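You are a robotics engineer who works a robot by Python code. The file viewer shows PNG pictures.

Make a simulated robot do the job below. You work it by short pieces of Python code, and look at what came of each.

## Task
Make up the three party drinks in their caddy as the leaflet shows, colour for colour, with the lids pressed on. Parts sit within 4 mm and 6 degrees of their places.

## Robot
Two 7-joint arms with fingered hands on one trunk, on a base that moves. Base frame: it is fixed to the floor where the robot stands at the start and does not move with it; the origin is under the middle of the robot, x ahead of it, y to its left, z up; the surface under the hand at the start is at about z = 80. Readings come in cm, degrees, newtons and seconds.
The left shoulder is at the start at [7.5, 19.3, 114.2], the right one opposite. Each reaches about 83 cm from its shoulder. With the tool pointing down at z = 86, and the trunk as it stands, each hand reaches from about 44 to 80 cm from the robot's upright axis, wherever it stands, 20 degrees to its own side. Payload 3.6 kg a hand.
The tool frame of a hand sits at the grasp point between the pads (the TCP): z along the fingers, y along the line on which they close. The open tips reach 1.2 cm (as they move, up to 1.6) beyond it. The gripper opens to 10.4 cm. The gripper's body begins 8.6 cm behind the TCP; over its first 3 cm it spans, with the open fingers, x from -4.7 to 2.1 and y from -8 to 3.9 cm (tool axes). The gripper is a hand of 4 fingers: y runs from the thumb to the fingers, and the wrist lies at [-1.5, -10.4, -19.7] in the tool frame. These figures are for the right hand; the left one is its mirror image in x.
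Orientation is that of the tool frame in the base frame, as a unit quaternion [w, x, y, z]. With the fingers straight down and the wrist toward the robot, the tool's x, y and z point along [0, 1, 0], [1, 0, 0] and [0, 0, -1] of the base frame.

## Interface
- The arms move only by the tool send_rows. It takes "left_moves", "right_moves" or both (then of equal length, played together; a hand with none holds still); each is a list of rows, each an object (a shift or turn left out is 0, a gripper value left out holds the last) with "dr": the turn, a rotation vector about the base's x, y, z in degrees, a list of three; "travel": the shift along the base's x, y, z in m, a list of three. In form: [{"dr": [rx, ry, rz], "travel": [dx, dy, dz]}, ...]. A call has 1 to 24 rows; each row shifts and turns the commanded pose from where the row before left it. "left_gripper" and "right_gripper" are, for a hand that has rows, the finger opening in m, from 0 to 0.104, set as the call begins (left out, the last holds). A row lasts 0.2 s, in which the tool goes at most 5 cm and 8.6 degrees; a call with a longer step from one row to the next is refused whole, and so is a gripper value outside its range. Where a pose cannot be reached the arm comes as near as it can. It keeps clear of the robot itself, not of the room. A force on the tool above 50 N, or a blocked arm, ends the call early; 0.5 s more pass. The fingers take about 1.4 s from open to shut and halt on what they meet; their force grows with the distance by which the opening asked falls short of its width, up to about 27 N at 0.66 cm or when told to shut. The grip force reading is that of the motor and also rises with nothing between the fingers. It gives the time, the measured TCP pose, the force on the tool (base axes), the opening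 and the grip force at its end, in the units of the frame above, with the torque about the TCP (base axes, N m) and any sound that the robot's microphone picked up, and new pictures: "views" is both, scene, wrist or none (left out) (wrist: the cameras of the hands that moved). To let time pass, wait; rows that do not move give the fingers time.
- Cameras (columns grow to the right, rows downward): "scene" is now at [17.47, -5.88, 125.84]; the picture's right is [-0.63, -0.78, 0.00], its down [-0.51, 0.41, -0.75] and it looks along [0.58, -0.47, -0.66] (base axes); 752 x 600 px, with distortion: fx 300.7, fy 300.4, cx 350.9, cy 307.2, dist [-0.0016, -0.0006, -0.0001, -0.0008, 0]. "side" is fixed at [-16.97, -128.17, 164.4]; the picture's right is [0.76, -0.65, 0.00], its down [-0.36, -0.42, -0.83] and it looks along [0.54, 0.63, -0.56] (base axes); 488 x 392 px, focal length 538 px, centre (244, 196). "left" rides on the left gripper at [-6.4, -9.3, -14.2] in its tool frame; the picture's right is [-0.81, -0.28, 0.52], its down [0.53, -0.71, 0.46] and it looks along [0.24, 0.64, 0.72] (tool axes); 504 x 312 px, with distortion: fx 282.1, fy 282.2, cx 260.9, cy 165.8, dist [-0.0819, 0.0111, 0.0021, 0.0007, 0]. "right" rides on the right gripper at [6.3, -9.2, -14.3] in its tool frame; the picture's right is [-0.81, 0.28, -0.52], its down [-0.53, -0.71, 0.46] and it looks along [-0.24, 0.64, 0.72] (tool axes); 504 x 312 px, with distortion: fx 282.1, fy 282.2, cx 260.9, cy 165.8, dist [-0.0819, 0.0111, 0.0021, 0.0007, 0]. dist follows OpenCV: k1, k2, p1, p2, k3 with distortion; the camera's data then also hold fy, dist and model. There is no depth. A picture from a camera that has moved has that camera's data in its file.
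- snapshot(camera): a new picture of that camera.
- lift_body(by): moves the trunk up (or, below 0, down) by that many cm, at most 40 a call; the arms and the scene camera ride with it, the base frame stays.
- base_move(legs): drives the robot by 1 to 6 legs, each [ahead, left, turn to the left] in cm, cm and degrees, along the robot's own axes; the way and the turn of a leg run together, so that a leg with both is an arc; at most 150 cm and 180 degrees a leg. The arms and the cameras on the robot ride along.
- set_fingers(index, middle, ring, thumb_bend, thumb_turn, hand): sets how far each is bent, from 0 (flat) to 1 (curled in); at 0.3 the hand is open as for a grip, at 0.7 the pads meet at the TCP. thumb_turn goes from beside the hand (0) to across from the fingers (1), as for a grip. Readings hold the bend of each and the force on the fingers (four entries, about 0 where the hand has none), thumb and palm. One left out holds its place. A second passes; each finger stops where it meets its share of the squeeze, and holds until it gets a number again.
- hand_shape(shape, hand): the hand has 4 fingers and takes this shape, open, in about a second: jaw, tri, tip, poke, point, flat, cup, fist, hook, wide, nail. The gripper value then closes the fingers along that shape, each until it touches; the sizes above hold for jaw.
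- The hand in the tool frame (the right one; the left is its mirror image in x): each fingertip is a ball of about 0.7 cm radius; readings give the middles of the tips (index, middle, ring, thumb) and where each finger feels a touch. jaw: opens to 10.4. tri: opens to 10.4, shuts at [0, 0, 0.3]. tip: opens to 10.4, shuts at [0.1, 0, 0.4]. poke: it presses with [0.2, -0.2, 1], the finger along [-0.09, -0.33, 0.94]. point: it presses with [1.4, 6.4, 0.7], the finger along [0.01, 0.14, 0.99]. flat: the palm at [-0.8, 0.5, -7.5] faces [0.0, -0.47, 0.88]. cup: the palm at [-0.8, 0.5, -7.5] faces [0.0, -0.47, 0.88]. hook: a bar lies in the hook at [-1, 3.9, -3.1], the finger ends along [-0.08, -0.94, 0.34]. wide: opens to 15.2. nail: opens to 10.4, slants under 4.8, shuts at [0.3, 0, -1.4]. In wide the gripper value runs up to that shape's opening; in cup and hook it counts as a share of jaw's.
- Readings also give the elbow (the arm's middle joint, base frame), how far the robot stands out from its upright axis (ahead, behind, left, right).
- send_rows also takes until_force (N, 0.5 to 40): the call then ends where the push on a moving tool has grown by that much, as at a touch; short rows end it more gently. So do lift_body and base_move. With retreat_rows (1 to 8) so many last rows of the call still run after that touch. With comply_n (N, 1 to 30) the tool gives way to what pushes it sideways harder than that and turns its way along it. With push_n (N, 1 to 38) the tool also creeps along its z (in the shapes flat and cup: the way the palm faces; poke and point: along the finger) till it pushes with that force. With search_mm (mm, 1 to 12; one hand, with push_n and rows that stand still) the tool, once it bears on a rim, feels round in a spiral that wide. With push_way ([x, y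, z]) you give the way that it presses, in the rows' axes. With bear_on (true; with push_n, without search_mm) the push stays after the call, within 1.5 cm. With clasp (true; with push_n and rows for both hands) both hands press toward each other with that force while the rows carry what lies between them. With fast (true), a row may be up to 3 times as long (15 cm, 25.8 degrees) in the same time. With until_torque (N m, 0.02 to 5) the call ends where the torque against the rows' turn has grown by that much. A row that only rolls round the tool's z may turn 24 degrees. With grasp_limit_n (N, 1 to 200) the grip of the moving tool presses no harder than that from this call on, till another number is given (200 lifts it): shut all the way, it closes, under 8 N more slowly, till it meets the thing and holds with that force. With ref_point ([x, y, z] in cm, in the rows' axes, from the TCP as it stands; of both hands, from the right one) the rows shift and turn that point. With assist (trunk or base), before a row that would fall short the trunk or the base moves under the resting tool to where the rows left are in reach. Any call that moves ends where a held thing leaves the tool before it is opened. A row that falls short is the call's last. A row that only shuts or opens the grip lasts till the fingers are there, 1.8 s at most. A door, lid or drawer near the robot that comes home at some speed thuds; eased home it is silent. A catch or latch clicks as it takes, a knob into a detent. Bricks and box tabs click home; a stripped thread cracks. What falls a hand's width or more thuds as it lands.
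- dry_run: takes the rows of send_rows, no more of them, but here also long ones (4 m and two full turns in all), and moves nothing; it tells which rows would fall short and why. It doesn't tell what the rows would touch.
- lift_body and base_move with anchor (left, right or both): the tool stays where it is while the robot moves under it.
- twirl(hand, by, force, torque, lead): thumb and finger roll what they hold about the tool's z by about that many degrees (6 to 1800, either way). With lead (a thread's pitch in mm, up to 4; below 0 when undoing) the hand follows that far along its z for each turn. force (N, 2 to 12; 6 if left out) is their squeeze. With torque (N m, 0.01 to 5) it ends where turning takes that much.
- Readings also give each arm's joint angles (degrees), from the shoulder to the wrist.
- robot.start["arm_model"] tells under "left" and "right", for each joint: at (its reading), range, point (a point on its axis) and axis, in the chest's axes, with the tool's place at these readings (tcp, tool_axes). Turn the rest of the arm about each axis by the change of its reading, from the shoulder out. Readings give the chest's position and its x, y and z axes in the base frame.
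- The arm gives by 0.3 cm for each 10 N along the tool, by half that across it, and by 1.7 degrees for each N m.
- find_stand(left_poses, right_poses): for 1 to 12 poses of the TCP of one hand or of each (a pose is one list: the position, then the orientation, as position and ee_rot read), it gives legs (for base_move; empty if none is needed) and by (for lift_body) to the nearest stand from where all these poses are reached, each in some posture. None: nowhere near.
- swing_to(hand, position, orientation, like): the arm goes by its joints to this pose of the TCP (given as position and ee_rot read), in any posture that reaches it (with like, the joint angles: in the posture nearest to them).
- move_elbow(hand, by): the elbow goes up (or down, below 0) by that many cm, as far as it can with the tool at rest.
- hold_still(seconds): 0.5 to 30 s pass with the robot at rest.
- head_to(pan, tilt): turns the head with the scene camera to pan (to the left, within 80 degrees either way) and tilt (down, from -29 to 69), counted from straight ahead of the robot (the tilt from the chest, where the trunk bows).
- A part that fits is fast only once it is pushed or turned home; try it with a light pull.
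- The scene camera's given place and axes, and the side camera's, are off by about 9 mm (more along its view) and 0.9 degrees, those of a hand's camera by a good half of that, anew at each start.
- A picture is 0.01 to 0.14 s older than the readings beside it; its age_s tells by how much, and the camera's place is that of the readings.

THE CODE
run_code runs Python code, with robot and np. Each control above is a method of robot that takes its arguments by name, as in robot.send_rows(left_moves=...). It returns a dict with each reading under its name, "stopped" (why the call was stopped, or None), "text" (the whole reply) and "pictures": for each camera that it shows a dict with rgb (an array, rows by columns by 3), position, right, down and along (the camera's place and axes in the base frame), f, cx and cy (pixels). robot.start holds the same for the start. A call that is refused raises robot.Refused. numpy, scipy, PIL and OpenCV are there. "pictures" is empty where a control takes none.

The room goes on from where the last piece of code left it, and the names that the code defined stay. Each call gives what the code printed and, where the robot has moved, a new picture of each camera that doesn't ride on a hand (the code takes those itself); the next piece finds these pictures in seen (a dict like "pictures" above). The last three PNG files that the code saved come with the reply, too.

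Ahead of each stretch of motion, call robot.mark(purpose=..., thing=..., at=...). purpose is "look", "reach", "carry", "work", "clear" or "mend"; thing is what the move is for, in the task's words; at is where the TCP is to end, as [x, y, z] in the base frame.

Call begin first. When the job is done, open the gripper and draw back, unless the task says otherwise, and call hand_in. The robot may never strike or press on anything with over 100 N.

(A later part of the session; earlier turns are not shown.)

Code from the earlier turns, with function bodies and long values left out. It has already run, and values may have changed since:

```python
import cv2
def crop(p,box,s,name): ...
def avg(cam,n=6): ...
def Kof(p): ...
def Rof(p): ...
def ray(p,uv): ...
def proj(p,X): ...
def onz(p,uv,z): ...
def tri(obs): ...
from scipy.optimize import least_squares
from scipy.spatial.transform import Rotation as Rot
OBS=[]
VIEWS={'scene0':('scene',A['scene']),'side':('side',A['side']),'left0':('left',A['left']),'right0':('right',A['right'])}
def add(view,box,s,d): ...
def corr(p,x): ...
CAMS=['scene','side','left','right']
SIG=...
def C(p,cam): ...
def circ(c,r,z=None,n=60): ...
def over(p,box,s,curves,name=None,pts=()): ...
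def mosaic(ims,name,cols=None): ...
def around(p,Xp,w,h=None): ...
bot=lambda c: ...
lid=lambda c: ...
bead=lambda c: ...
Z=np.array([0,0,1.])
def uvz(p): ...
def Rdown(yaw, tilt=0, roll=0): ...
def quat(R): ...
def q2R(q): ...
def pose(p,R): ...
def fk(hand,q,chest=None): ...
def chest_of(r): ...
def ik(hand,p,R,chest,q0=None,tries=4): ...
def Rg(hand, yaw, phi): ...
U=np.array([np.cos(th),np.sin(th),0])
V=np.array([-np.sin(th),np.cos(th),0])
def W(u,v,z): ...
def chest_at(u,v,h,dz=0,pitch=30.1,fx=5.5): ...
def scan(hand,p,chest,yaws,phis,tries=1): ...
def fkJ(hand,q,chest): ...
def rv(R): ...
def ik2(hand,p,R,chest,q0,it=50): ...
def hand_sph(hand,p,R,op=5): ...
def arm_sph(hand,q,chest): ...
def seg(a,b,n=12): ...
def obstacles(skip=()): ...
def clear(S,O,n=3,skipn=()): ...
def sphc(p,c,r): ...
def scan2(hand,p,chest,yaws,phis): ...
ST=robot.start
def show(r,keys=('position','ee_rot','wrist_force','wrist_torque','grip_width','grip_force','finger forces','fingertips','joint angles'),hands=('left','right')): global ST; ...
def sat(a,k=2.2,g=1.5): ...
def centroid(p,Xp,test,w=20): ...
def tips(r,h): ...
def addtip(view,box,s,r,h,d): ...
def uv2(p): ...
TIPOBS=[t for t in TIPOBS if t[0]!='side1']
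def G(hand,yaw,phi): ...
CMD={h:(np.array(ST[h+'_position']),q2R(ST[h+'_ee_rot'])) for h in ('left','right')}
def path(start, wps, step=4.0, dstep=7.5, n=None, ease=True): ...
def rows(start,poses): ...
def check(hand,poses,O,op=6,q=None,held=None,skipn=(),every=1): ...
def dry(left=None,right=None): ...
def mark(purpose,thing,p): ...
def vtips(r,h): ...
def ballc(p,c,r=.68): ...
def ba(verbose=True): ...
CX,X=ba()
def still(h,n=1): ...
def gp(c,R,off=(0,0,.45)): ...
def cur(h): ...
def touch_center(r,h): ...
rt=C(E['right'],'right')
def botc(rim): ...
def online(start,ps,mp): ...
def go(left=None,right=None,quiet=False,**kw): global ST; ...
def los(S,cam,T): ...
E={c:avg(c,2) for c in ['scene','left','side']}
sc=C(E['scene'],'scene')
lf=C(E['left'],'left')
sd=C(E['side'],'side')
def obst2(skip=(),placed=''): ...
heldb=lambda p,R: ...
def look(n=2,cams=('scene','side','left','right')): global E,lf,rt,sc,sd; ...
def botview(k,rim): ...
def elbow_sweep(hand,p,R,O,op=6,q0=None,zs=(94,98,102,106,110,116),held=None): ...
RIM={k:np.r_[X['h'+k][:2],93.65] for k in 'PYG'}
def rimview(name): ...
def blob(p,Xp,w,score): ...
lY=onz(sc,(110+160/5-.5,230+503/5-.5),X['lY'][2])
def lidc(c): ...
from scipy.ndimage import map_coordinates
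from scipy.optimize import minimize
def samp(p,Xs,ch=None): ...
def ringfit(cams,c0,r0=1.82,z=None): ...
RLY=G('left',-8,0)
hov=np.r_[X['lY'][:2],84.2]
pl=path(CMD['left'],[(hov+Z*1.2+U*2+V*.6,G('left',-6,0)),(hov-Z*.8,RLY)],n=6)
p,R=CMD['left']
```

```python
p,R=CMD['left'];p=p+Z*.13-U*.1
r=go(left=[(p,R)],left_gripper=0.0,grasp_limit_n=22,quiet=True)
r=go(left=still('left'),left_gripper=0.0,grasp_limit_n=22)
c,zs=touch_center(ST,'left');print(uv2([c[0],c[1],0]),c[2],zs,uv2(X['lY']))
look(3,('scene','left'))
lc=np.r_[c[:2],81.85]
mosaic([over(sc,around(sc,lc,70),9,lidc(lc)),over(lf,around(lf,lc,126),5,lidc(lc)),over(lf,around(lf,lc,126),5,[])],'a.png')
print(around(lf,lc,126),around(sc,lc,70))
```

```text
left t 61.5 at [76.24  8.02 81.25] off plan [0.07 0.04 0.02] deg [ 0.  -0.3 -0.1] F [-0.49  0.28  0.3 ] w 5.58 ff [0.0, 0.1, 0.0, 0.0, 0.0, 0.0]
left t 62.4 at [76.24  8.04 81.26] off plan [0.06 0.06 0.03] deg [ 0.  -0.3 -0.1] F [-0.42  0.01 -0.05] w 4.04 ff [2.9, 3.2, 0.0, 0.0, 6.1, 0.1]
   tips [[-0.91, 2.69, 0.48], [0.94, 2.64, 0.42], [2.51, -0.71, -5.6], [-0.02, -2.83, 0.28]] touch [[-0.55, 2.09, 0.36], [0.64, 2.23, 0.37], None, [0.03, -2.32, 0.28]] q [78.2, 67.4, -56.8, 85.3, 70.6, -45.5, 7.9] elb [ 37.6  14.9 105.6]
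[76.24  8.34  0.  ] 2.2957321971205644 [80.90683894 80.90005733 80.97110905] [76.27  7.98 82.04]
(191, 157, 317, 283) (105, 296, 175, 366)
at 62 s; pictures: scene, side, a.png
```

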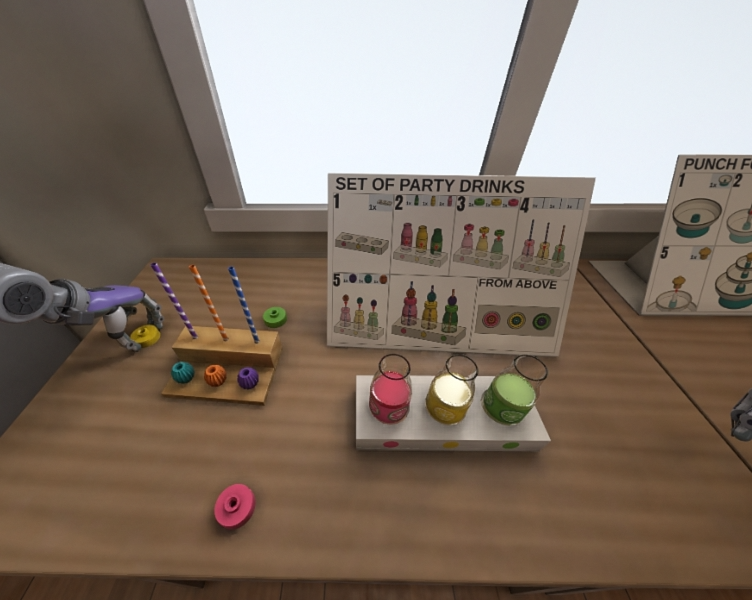

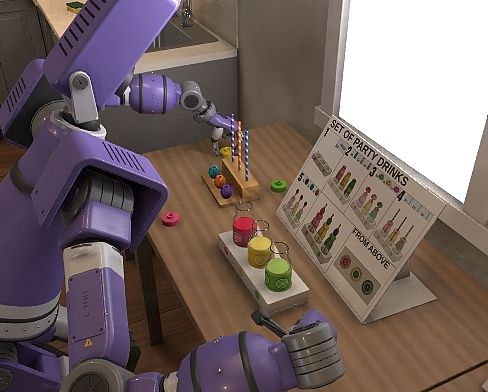

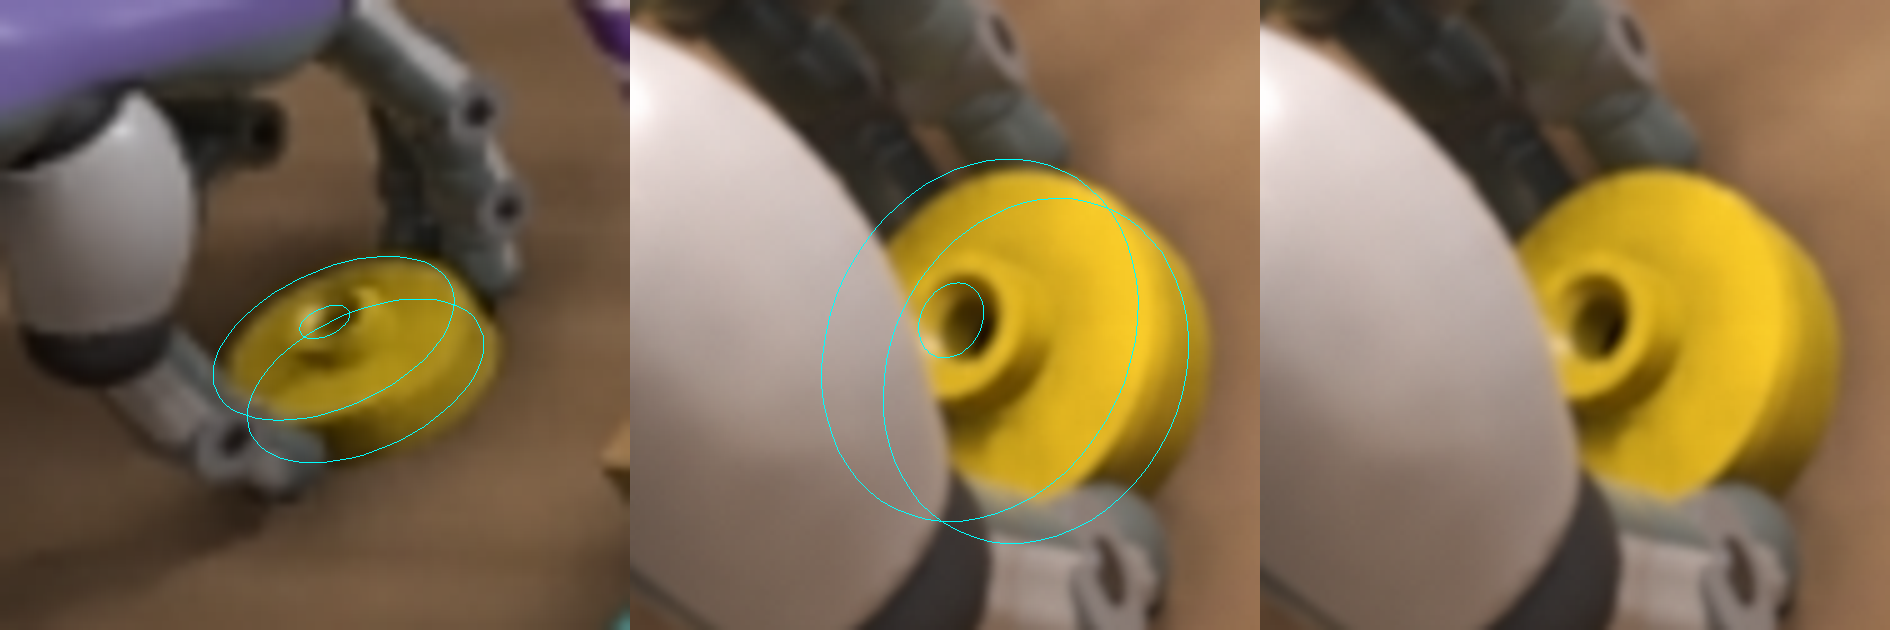

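```python
import inspect
VIEWS.update({'left3':('left',E['left']),'scene3':('scene',E['scene'])})
add('left3',(191,157),5,dict(lY2=(337,318)))
add('scene3',(105,296),9,dict(lY2=(337,319)))
OBS.append(('side','lY2',proj(sd,X['lY'])[0]))
PRI={'f0':80.05,'f3':80.05}
def ba(verbose=True):
    names=sorted({k for v,k,uv in OBS if sum(1 for a,b,c in OBS if b==k)>=2})
    X0=[X[n] if n in X else tri([(VIEWS[v][1],uv) for v,k,uv in OBS if k==n])[0] for n in names]
    vs=[v for v in VIEWS if VIEWS[v][0]!='side'];nv=len(vs);o0=28+3*nv
    def cams(x):
        cx={c:x[6*i:6*i+6] for i,c in enumerate(CAMS)};out={}
        for v,(c,p) in VIEWS.items():
            d=np.r_[x[28+3*vs.index(v):31+3*vs.index(v)],0,0,0] if v in vs else 0
            out[v]=corr(p,cx[c]+d)
        return cx,out
    def tipres(cs,o):
        return np.array([proj(cs[v],p+R@(t+(np.array([0,o[0],o[1]]) if i<3 else np.array([0,o[2],o[3]]))))[0]-uv for v,h,i,p,R,t,uv in TIPOBS])
    def res(x):
        cx,cs=cams(x);X=dict(zip(names,x[o0:].reshape(-1,3)))
        r=[cx[c]/SIG[c] for c in CAMS]+[x[24:28]/.5,x[28:o0]/.06,tipres(cs,x[24:28]).ravel()/1.5,np.array([(X[k][2]-z)/.04 for k,z in PRI.items()])]
        for v in VIEWS:
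            o=[(k,uv) for vv,k,uv in OBS if vv==v and k in X]
            if o: r.append(((proj(cs[v],[X[k] for k,uv in o])-np.array([uv for k,uv in o]))/.5).ravel())
        for grp in [['hP','hY','hG','c1','c2','c3','c4'],['sP_b','sO_b','sB_b','k1','k2','k3','k4'],['lP','lY','lG','lY2'],['rP','rY','rG'],['bT','bO','bP'],['f0','f3']]:
            z=np.array([X[k][2] for k in grp if k in X]); r.append((z-z.mean())/.05)
        return np.concatenate(r)
    s=least_squares(res,np.concatenate([np.ravel([CX[c] for c in CAMS]),np.zeros(o0-24),np.ravel(X0)]),loss='soft_l1',f_scale=2)
    cx,cs=cams(s.x);Xn=dict(X);Xn.update(zip(names,s.x[o0:].reshape(-1,3)))
    if verbose:
        for c in CAMS: print(c,np.round(cx[c],2))
        print('tip off',np.round(s.x[24:28],2),'cost',s.cost)
        print({v:np.round(s.x[28+3*i:31+3*i],2).tolist() for i,v in enumerate(vs)})
        for n in names:
            e=[(v,np.round(proj(cs[v],Xn[n])[0]-uv,1).tolist()) for v,k,uv in OBS if k==n]
            e=[a for a in e if max(abs(np.array(a[1])))>.9]
            if e: print(n,e)
    return cx,Xn
CX,X=ba()
for k in ['hP','hY','hG','rP','lP','lY2','lG','f0','c4b','k6','bP','sB_t']: print(k,uv2(X[k]))
look(4)
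for k in 'PYG':
    x,f_=ringfit([sc,sd],RIM[k]-Z*.2);RIM[k]=x[:3];print(k,uv2(x[:3]),round(x[3],2),round(f_,2))
def lidc(c,n=Z): 
    Rr=Rot.from_rotvec(np.cross(Z,n)).as_matrix()
    return [c+(Rr@(circ([0,0,-h],r)).T).T for h,r in ((0,.5),(0,.85),(.5,2.3),(1.87,2.33))]
lc=X['lY2']
mosaic([over(sc,around(sc,lc,70),9,lidc(lc)),over(lf,around(lf,lc,126),5,lidc(lc)),over(sc,around(sc,X['lP'],63),10,lidc(X['lP']))],'a.png')
p,R=cur('left');print(R.T@(lc-p))
```

```text
scene [ 0.04 -0.16  0.58 -0.66  0.37 -0.21]
side [-0.04  0.11 -0.12  0.45  0.1  -0.6 ]
left [-0.45 -0.26  0.26  0.69  0.06 -0.57]
right [ 0.58  0.   -0.08  0.12  0.09 -0.29]
tip off [-0.12  0.25 -0.26  0.28] cost 63.60224479802761
{'scene0': [0.06, -0.01, -0.01], 'left0': [-0.02, 0.05, 0.03], 'right0': [0.03, 0.01, -0.0], 'scene1': [-0.01, 0.01, 0.02], 'right1': [-0.09, -0.01, -0.02], 'left1': [0.08, -0.01, -0.05], 'scene2': [-0.02, -0.0, 0.0], 'right2': [0.08, -0.0, 0.02], 'left2': [-0.08, -0.0, 0.01], 'left3': [0.0, -0.04, 0.01], 'scene3': [-0.02, 0.01, -0.01]}
bO [('right0', [1.1, 0.2])]
bT [('right0', [1.7, 0.1])]
rY [('scene0', [1.4, -0.4])]
hP [ 60.43 -37.34  83.76]
hY [ 60.47 -45.56  83.77]
hG [ 60.46 -53.76  83.76]
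rP [ 64.44 -65.98  92.61]
lP [ 48.4  -17.39  81.9 ]
lY2 [76.12  8.08 81.87]
lG [ 81.23 -15.97  81.89]
f0 [ 74.43 -27.19  80.06]
c4b [ 55.58 -58.47  80.49]
k6 [ 62.41 -17.82  80.73]
bP [ 65.47 -15.05  84.39]
sB_t [ 71.49 -15.54 100.26]
P [ 60.44 -37.22  93.55] 1.82 -0.78
Y [ 60.37 -45.46  93.57] 1.83 -0.78
G [ 60.44 -53.88  93.55] 1.82 -0.88
[ 0.03143551 -0.11402792 -0.61517732]
at 62 s; pictures: a.png
```

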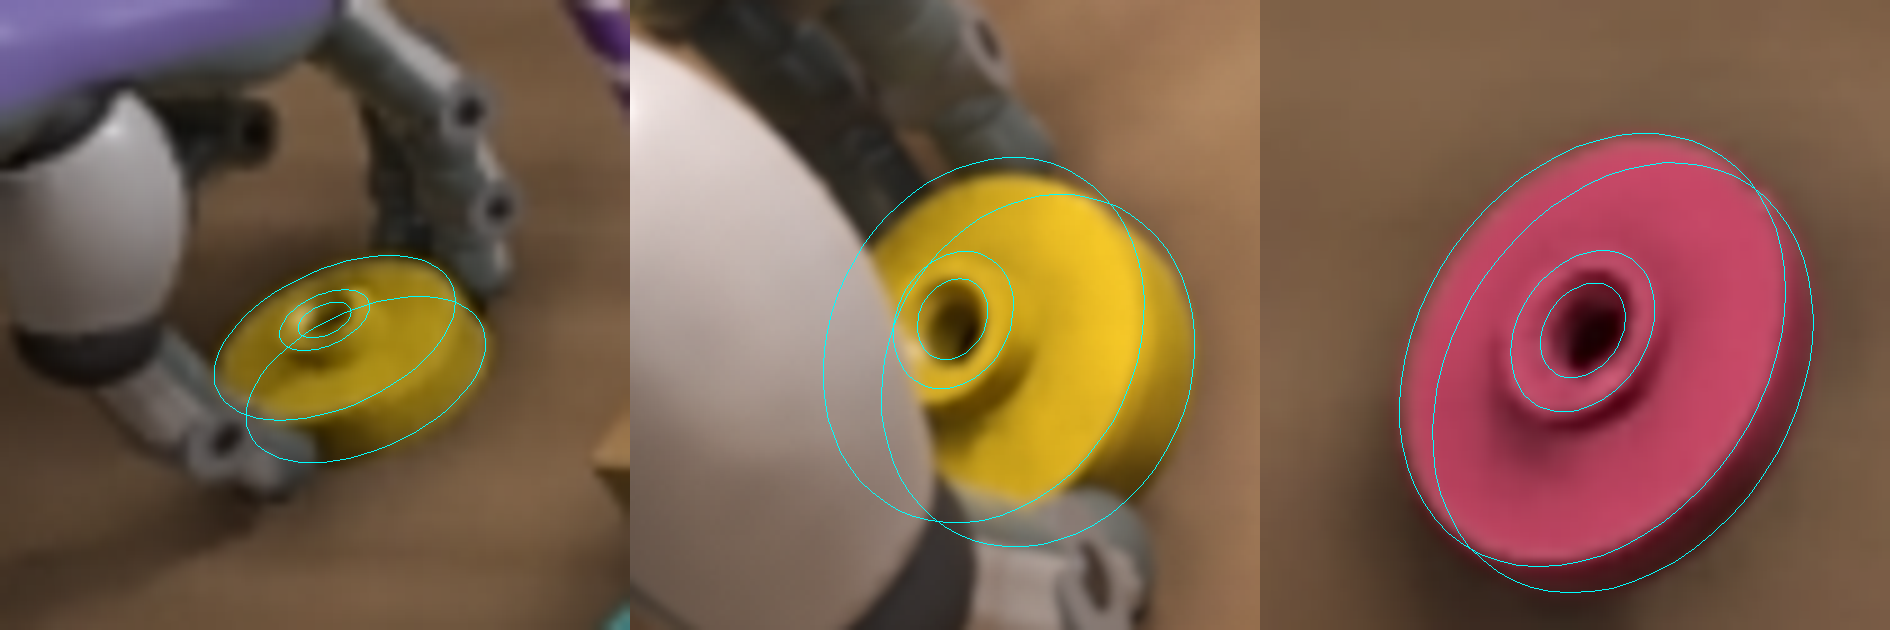

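```python
p,R=CMD['left'];inh=cur('left')[1].T@(X['lY2']+U*.05-cur('left')[0]);print(inh)
R2=G('left',-80,0)
tg=RIM['Y']+Z*(1.87+1.0)-R2@inh
pl=path(CMD['left'],[(p+Z*4-U*.5,R),(W(67,3,94),G('left',-22,0)),(W(61.5,-15,99.5),G('left',-48,0)),(tg+Z*3.5+V*8,G('left',-74,0)),(tg+Z*2+V*.7,R2),(tg,R2)],step=4.6)
heldl=lambda p,R:[(p+R@inh-Z*1.2+1.7*np.array([np.cos(a),np.sin(a),0]),.7,'lid') for a in np.arange(8)*np.pi/4]
print(len(pl));check('left',pl,obst2([],'PYG'),op=4.2,held=heldl,every=2);dry(left=pl)
```

```text
[ 0.03845694 -0.06452381 -0.61497031]
18
0 [76.   8.  83.4] err 0.2 marg 56 [80, 69, -56, 88, 71, -48, 9] elb [ 37.4  15.2 106.3] [(1.8, 'table', 'lid'), (7.1, 'sP', 'cam')]
2 [71.9  6.5 90.1] err 0.2 marg 44 [82, 78, -52, 100, 80, -54, 5] elb [ 33.9  17.  109.9] [(7.4, 'rack', 'lid'), (7.8, 'sP', 'kn')]
4 [66.4  2.2 94.6] err 0.2 marg 29 [82, 87, -50, 114, 88, -56, 3] elb [ 30.3  17.9 112.9] [(3.8, 'sP', 'f2'), (8.8, 'sO', 'kn')]
6 [63.5 -4.8 97.7] err 0.2 marg 20 [86, 84, -47, 124, 90, -63, 4] elb [ 31.7  17.7 112.4] [(2.5, 'sP', 'f2'), (4.5, 'sO', 'f2')]
8 [ 61.7 -13.5  99.4] err 0.2 marg 14 [92, 71, -47, 130, 88, -72, 9] elb [ 37.6  15.8 110. ] [(4.0, 'sB', 'f2'), (5.7, 'sO', 'f2')]
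10 [ 61.  -21.6  99.5] err 0.2 marg 13 [99, 57, -53, 131, 85, -75, 14] elb [ 44.3  12.  108.5] [(8.3, 'sB', 'f'), (11.8, 'nkP', 'f')]
12 [ 60.5 -30.   99.4] err 0.2 marg 17 [105, 42, -61, 127, 82, -75, 15] elb [ 50.5   6.2 108.6] [(5.3, 'nkP', 'f'), (8.0, 'inP', 'f')]
14 [ 60.3 -38.4  99.3] err 0.2 marg 26 [109, 27, -68, 118, 81, -73, 13] elb [ 54.9  -0.9 109.4] [(4.3, 'nkP', 'lid'), (5.1, 'nkY', 'f')]
16 [ 60.3 -45.1  97.4] err 0.2 marg 35 [110, 16, -73, 108, 79, -70, 10] elb [ 56.8  -6.9 109.2] [(2.4, 'nkY', 'lid'), (3.9, 'nkP', 't')]
17 [ 60.3 -45.5  95.8] err 0.2 marg 36 [109, 16, -75, 108, 77, -68, 10] elb [ 56.7  -7.1 108.5] [(0.8, 'nkY', 'lid'), (3.2, 'nkG', 'f')]
every row is in reach
left fingertips at the last pose, as now bent (base frame): [[44.9, -62.6, 95.4], [46.7, -62.8, 95.4], [48.6, -59.6, 101.4], [46.3, -57.2, 95.5]]
at 62 s; pictures: scene, side
```

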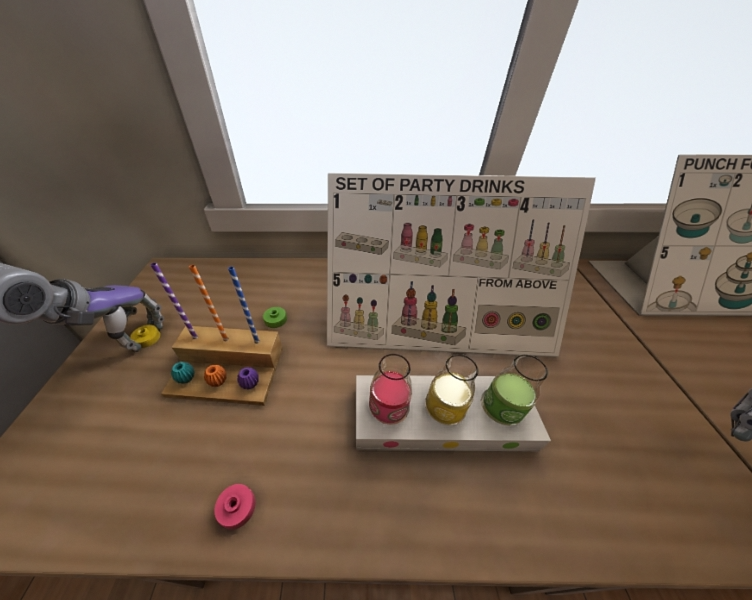

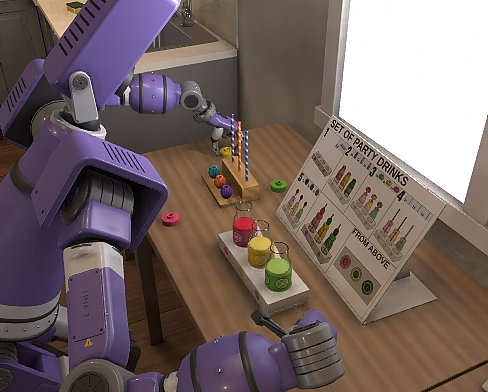

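```python
pl=path(CMD['left'],[(p+Z*4.5-U*.5,R),(W(67,5,98),G('left',-22,0)),(W(62,-12,103.5),G('left',-46,0)),(tg+Z*4+V*9,G('left',-73,0)),(tg+Z*2+V*.7,R2),(tg,R2)],step=4.7)
print(len(pl));check('left',pl[2:10],obst2([],'PYG'),op=4.2,held=heldl,every=2)
mark('carry','yellow lid',tg)
r=go(left=pl)
look(4)
def lidc(c,n=Z): 
    Rr=Rot.from_rotvec(np.cross(Z,n)).as_matrix()
    return [c+(Rr@(circ([0,0,-h],r)).T).T for h,r in ((0,.55),(0,.92),(.65,2.3),(1.87,2.33))]
def lidview(k,lc,cams,name='a.png',n=Z,rim=True):
    ims=[]
    for c in cams:
        d=np.linalg.norm(lc-np.array(c['position']));w=int(round(9*c['f']/d));ims.append(over(c,around(c,lc-Z*1.4,w),600/w,lidc(lc,n)+([circ(RIM[k],1.83)] if rim else [])))
    mosaic(ims,name,2)
lc=cur('left')[0]+cur('left')[1]@inh;print(uv2(lc),uv2(RIM['Y']))
lidview('Y',lc,[sc,sd,lf,rt])
```

```text
19
0 [72.9  7.4 91.3] err 0.2 marg 47 [84, 77, -52, 97, 81, -56, 4] elb [ 34.7  16.8 109.8] [(9.0, 'rack', 'lid'), (9.1, 'sP', 'kn')]
2 [67.4  5.3 97.5] err 0.2 marg 35 [86, 87, -48, 109, 91, -61, 0] elb [ 30.4  17.9 113.3] [(6.6, 'sP', 'f2'), (11.9, 'sO', 'f2')]
4 [ 64.4  -0.2 101.1] err 0.2 marg 27 [90, 86, -45, 117, 97, -67, -2] elb [ 30.7  17.8 113.6] [(5.0, 'sP', 'f2'), (7.9, 'sO', 'f2')]
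6 [ 62.4  -9.3 103.3] err 0.2 marg 19 [96, 76, -43, 125, 95, -75, 5] elb [ 35.8  16.6 111.8] [(5.3, 'sO', 'f'), (7.0, 'sP', 'f')]
7 [ 61.8 -13.4 103.5] err 0.2 marg 17 [99, 69, -46, 127, 94, -77, 8] elb [ 39.   15.4 111.1] [(5.6, 'sB', 'f'), (6.6, 'sO', 'f')]
left t 66.6 at [ 60.47 -45.47  96.  ] off plan [0.13 0.06 0.17] deg [-0.2  0.   0.1] F [0.41 0.01 0.4 ] w 3.57 ff [10.3, 11.5, 0.1, 0.0, 20.6, 0.1]
   tips [[-0.92, 2.35, 0.39], [0.99, 2.6, 0.39], [2.52, -0.55, -6.53], [0.03, -2.68, 0.36]] touch [[-0.69, 2.02, 0.35], [0.79, 2.26, 0.32], None, [0.04, -2.41, 0.31]] q [102.0, 13.6, -67.4, 107.9, 72.8, -75.1, 7.5] elb [ 56.1  -8.2 105.4]
[ 60.5  -45.4   96.61] [ 60.37 -45.46  93.57]
at 67 s; pictures: scene, side, a.png
```

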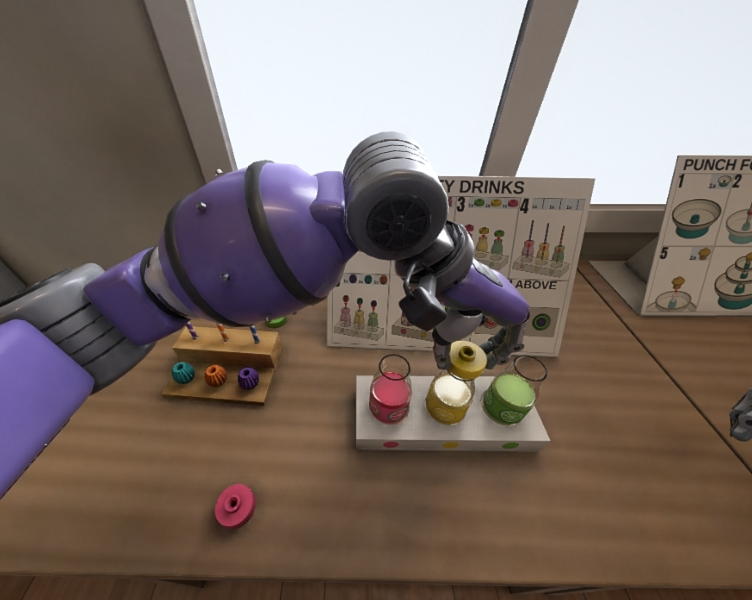

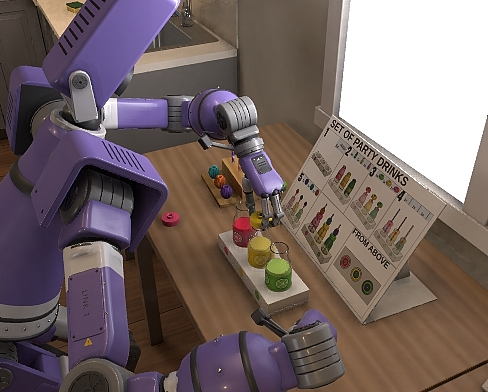

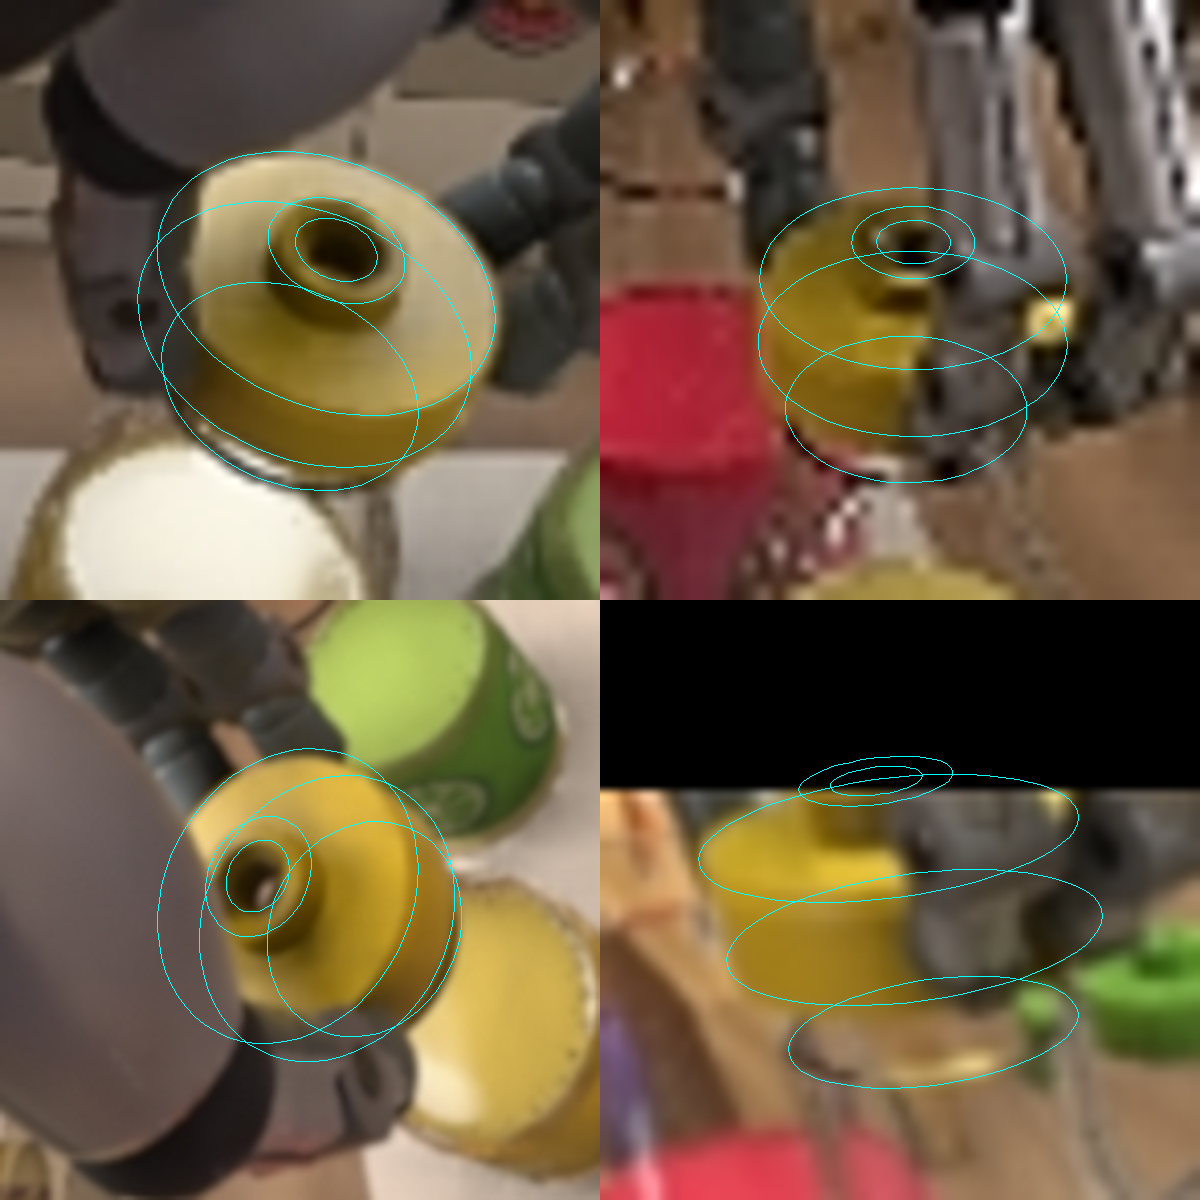

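```python
p,R=CMD['left'];p1=p-U*.09
mark('work','yellow lid',p1-Z*2.2)
r=go(left=[(p1-Z*z,R) for z in (.4,.8,1.1,1.35,1.6,1.85,2.1,2.3,2.5,2.7)],until_force=8)
print(r['text'])
look(3)
lc=cur('left')[0]+cur('left')[1]@inh;print(uv2(lc),uv2(RIM['Y']))
lidview('Y',lc,[sc,sd,lf,rt])
```

```text
left t 69.2 at [ 60.44 -45.56  93.87] off plan [ 0.19 -0.03  0.74] deg [-0.5  0.   0.2] F [-0.26  0.55  3.  ] w 3.54 ff [11.5, 11.2, 0.1, 0.1, 21.5, 0.0]
   tips [[-0.92, 2.35, 0.39], [0.91, 2.52, 0.39], [2.53, -0.42, -6.56], [-0.07, -2.76, 0.32]] touch [[-0.67, 1.95, 0.42], [0.76, 2.22, 0.26], None, [-0.05, -2.32, 0.29]] q [99.6, 14.1, -68.8, 108.0, 70.5, -73.4, 6.7] elb [ 55.6  -7.7 104.4]
   ['heard: snap', "stopped in row 10 (left hand): the force on the tool changed by as much as was asked; the commanded pose now lies on the row's line, as far along as the tool got"]
time: 69.2
left_position: [46.07, -60.06, 93.87]
left_ee_rot: [0.004, 0.999, -0.046, 0.0]
left_wrist_force: [-0.1, 0.6, 3.0]
left_wrist_torque: [0.0, -0.02, -0.02]
left_grip_width: 3.54
left_grip_force: 22.3
left_shape: tri
left_bend: [0.57, 0.56, 1.0, 0.55, 1.0]
left_finger forces: [11.5, 11.2, 0.1, 0.1, 21.5, 0.0]
left_fingertips: [[-0.92, 2.35, 0.39], [0.91, 2.52, 0.39], [2.53, -0.42, -6.56], [-0.07, -2.76, 0.32]]
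left_touch: [[-0.67, 1.95, 0.42], [0.76, 2.22, 0.26], -, [-0.05, -2.32, 0.29]]
left_joint angles: [99.6, 14.1, -68.8, 108.0, 70.5, -73.4, 6.7]
left_elbow: [51.51, -22.28, 104.38]
right_position: [27.84, -86.61, 92.64]
right_ee_rot: [-0.198, 0.625, 0.736, 0.169]
right_wrist_force: [-0.1, -0.4, -0.6]
right_wrist_torque: [-0.01, 0.0, 0.02]
right_grip_width: 6.22
right_grip_force: 0.1
right_shape: tri
right_bend: [0.46, 0.46, 0.95, 0.46, 1.0]
right_finger forces: [0.0, 0.0, 0.1, 0.1, 0.0, 0.1]
right_fingertips: [[0.83, 3.77, 0.37], [-0.87, 3.89, 0.4], [-2.48, -0.78, -5.63], [0.0, -3.92, 0.32]]
right_joint angles: [-7.3, 57.4, 57.3, 99.7, 111.2, -92.6, -24.1]
right_elbow: [-2.53, -81.77, 101.56]
left joints allow a turn about the tool's z of: [130.0, -150.0]
trunk travel left (down, up): [-37.3, 16.3]
robot x, y, heading: [9.69, -36.81, -15.1]
stands out: [47.1, 26.7, 30.3, 65.1]
chest position: [15.35, -37.99, 115.04]
chest axes: [[0.8358, -0.2205, -0.5029], [0.255, 0.9669, -0.0002], [0.4863, -0.1281, 0.8644]]
head pan, tilt: [-0.1, 44.9]
heard: snap
stopped in row 10 (left hand): the force on the tool changed by as much as was asked; the commanded pose now lies on the row's line, as far along as the tool got
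[ 60.47 -45.49  94.48] [ 60.37 -45.46  93.57]
at 69 s; pictures: scene, side, a.png
```

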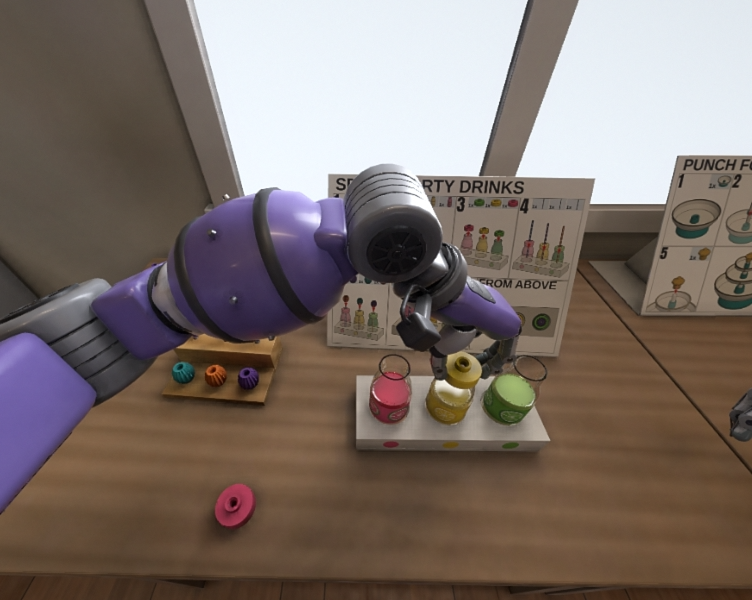

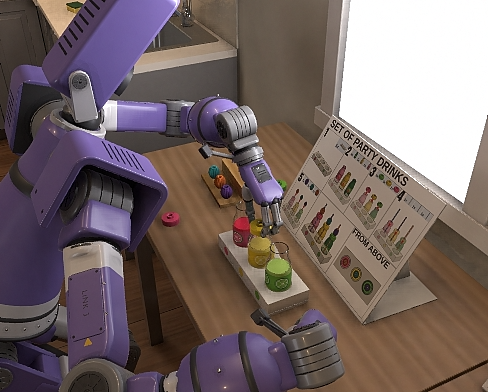

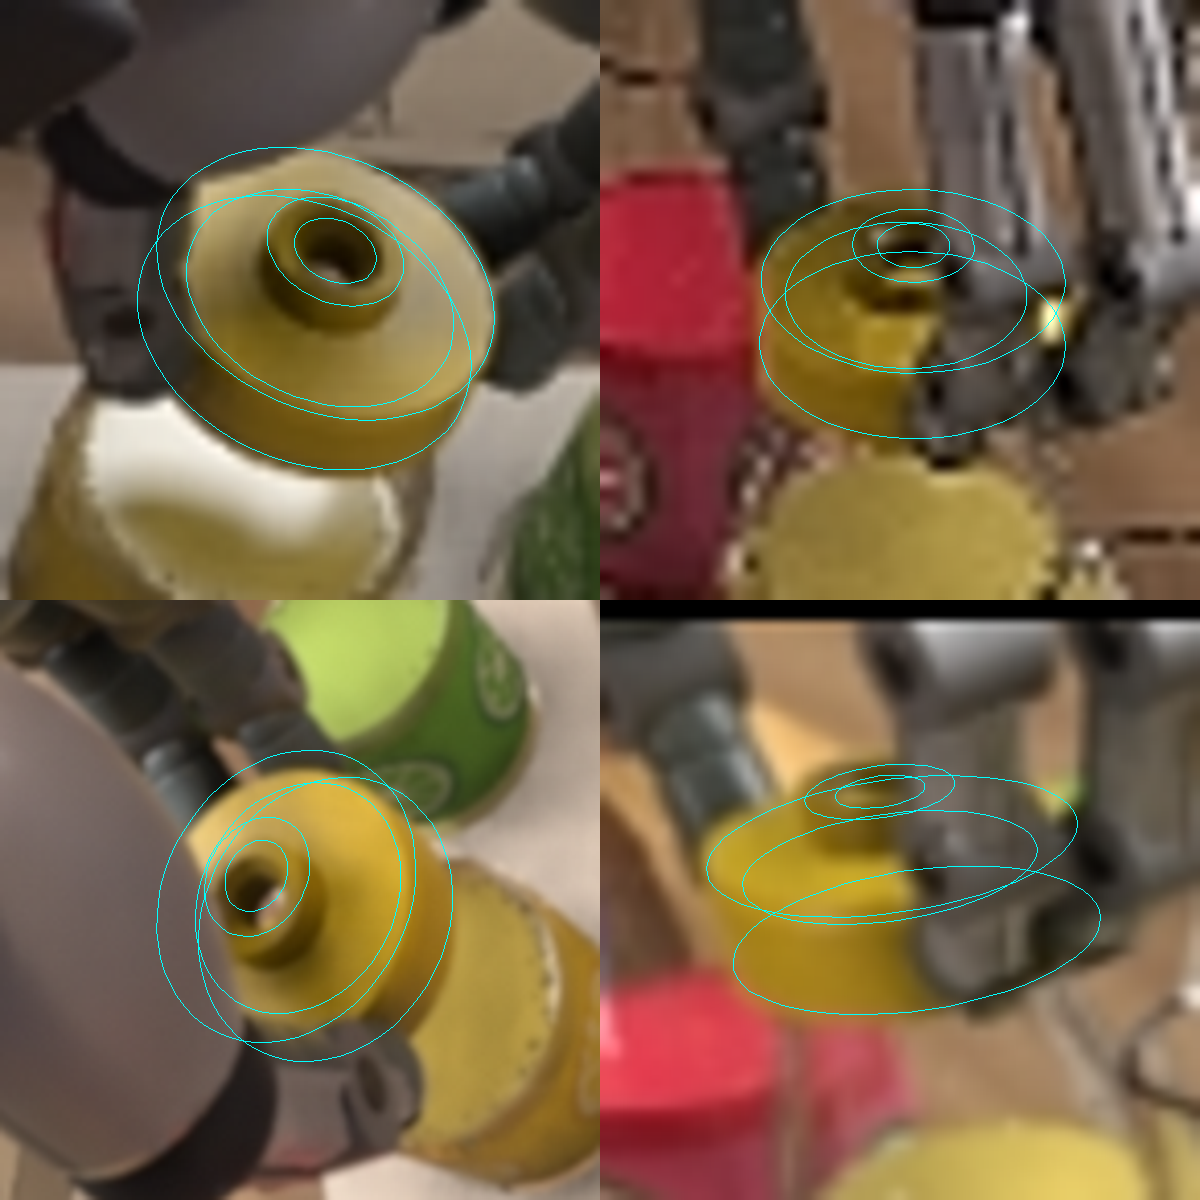

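```python
ch=chest_of(ST);O=obst2([],'PYG')
for yw in (-70,-85,-100,-115):
    Rl=G('left',yw,0);pp=np.r_[X['lP'][:2],81.25]
    q,e,m=ik2('left',pp,Rl,ch,[70,60,-60,130,70,-50,0],40);S=hand_sph('left',pp,Rl,7)+arm_sph('left',q,ch);print(yw,'%.1f %d'%(e,m),np.round(q),uvz(S[-1][0]),clear(S,O,2))
    p,R=CMD['left'];print(robot.dry_run(left_moves=rows(CMD['left'],[(p+Z*5,R),(W(52,-25,97),Rl),(pp+Z*6,Rl),(pp,Rl)]))['text'].split('\n')[0])
for nm,pp in [('sO',X['sO_t']-Z*1),('sO hi',X['sO_t']+Z*13),('G hi',RIM['G']+Z*21),('P hi',RIM['P']+Z*21),('bT',X['bT']-Z*1.5)]:
    s=nm
    for yw in (-45,-60,-75,-90):
        q,e,m=ik2('left',pp,G('left',yw,0),ch,ST['left_joint angles'],40);s+='  %d: %.1f %d'%(yw,e,m)
    print(s)
```

```text
-70 0.0 0 [ 60.  79. -61. 143.  66. -44. -10.] [ 31.5  17.  107.3] [(2.9, 'table', 'f2'), (14.3, 'inP', 'f2')]
left hand would fall short: row 2, 3, 4 (row 2: joint 4 at its end (1 is at the shoulder); short by 1.6 cm and 1.0 degrees; another posture of the arm reaches the last pose; with assist the robot looks for a place from which the rows are in reach)
-85 0.0 5 [ 65.  76. -63. 138.  82. -49. -34.] [ 32.9  16.5 106.5] [(2.9, 'table', 'f2'), (13.9, 'inP', 'f2')]
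every row is in reach
-100 0.0 10 [ 69.  72. -64. 134.  92. -57. -51.] [ 34.8  15.7 105.4] [(2.9, 'table', 'f2'), (14.0, 'inP', 'f2')]
every row is in reach
-115 0.0 14 [ 74.  67. -66. 129.  98. -67. -65.] [ 37.   14.6 104.4] [(2.9, 'table', 'f2'), (12.2, 'sO', 'wrist')]
every row is in reach
sO  -45: 0.0 38  -60: 0.0 39  -75: 0.0 33  -90: 0.0 28
sO hi  -45: 0.0 30  -60: 0.0 28  -75: 0.0 24  -90: 0.0 19
G hi  -45: 0.0 19  -60: 0.0 20  -75: 0.0 20  -90: 0.0 19
P hi  -45: 0.0 29  -60: 0.0 33  -75: 0.0 34  -90: 0.0 32
bT  -45: 0.0 35  -60: 0.0 42  -75: 0.0 49  -90: 0.0 38
at 69 s; pictures: scene, side
```

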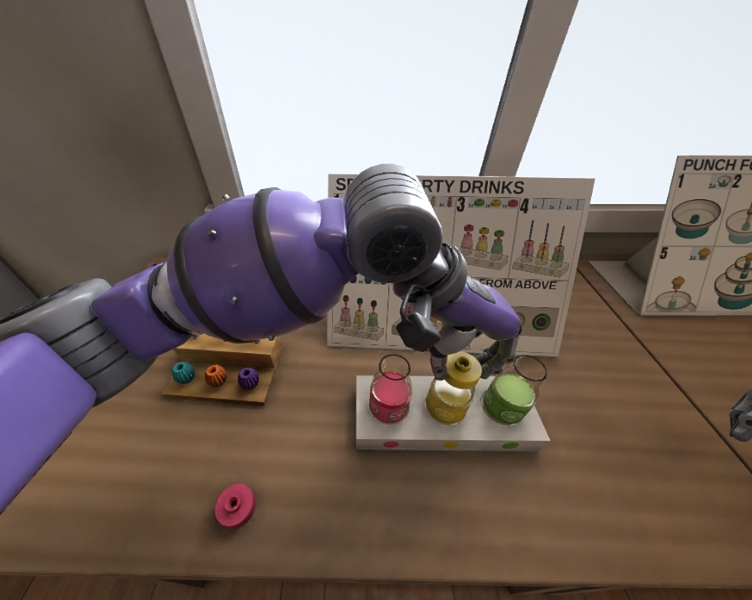

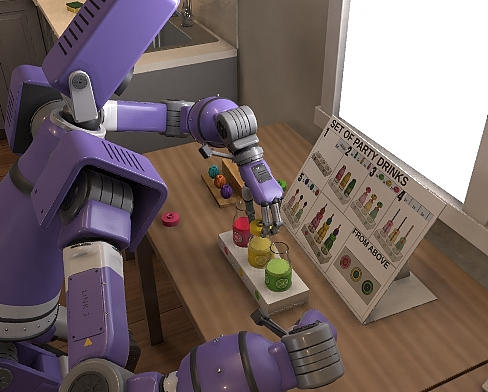

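```python
p,R=CMD['left'];RLP=G('left',-104,0);hov=np.r_[X['lP'][:2],83.4]
pl=path((p,R),[(p+Z*4,R),(W(54,-31,98),G('left',-92,0)),(hov+Z*6+U*.3-V*1,RLP),(hov,RLP)],step=4.6)
check('left',pl,obst2([],'PYG'),op=6.8,every=2);dry(left=pl)
mark('clear','yellow lid',p+Z*4)
r=go(left=still('left',2),left_gripper=.068,quiet=True)
mark('reach','pink lid',np.r_[X['lP'][:2],81.25])
r=go(left=pl)
look(3)
LID={'Y':RIM['Y']+Z*.92}
def lv(lc,cams,w0=8,n=Z,size=500):
    ims=[]
    for c in cams:
        d=np.linalg.norm(lc-np.array(c['position']));w=int(round(w0*c['f']/d));ims.append(over(c,around(c,lc-Z*1,w),size/w,lidc(lc,n)))
    return ims
mosaic(lv(X['lP'],[sc,sd,lf])+lv(LID['Y'],[sc,sd,rt]),'a.png',3)
```

```text
0 [ 60.3 -45.5  96.2] err 0.0 marg 35 [103, 14, -69, 108, 74, -74, 8] elb [ 56.3  -7.8 106.1] [(2.4, 'nkG', 'f'), (2.4, 'nkY', 'f')]
2 [ 59.1 -42.9  97.9] err 0.0 marg 31 [107, 19, -69, 112, 81, -73, 5] elb [ 56.2  -5.3 108.1] [(3.2, 'nkY', 'f'), (3.2, 'nkP', 't')]
4 [ 55.5 -34.6  98. ] err 0.0 marg 18 [106, 35, -66, 126, 90, -73, -2] elb [ 52.8   2.8 108.3] [(3.6, 'nkP', 'f'), (6.1, 'nkY', 'f')]
6 [ 52.5 -27.6  97.3] err 0.0 marg 10 [102, 50, -63, 134, 100, -72, -14] elb [ 47.5   9.3 108.4] [(6.1, 'nkP', 'f'), (8.1, 'inP', 'f')]
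8 [ 49.8 -21.1  93.2] err 0.0 marg 5 [93, 66, -62, 138, 104, -69, -33] elb [ 40.2  14.3 108.2] [(11.4, 'nkP', 'f2'), (11.7, 'inP', 'f')]
10 [ 48.5 -17.9  87.6] err 0.0 marg 6 [83, 72, -65, 137, 102, -64, -48] elb [ 36.4  15.8 107.8] [(9.2, 'table', 'f2'), (13.7, 'inP', 'f2')]
12 [ 48.4 -17.4  83.4] err 0.0 marg 9 [77, 72, -68, 134, 97, -61, -53] elb [ 35.9  15.7 106.5] [(5.0, 'table', 'f2'), (14.1, 'inP', 'f2')]
every row is in reach
left fingertips at the last pose, as now bent (base frame): [[40.1, -31.4, 82.8], [41.6, -32.5, 82.8], [44.4, -30.6, 89.7], [43.3, -27.3, 82.9]]
left t 70.8 at [ 60.57 -45.45  93.87] off plan [0.32 0.09 0.  ] deg [-0.5  0.   0.2] F [ 0.04 -0.14  1.14] w 6.92 ff [0.0, 0.0, 0.1, 0.1, 0.0, 0.1]
left t 74.0 at [ 48.72 -17.3   83.18] off plan [ 0.33  0.1  -0.22] deg [-0.3  0.1  0.1] F [ 0.13 -0.48 -0.2 ] w 6.9 ff [0.1, 0.0, 0.0, 0.0, 0.0, 0.1]
   tips [[-0.87, 4.13, 0.35], [0.86, 4.19, 0.44], [2.49, -0.72, -5.6], [0.03, -4.24, 0.32]] touch None q [66.8, 70.3, -56.0, 133.5, 95.7, -63.9, -53.6] elb [ 34.9  15.2 104.9]
at 74 s; pictures: scene, side, a.png
```

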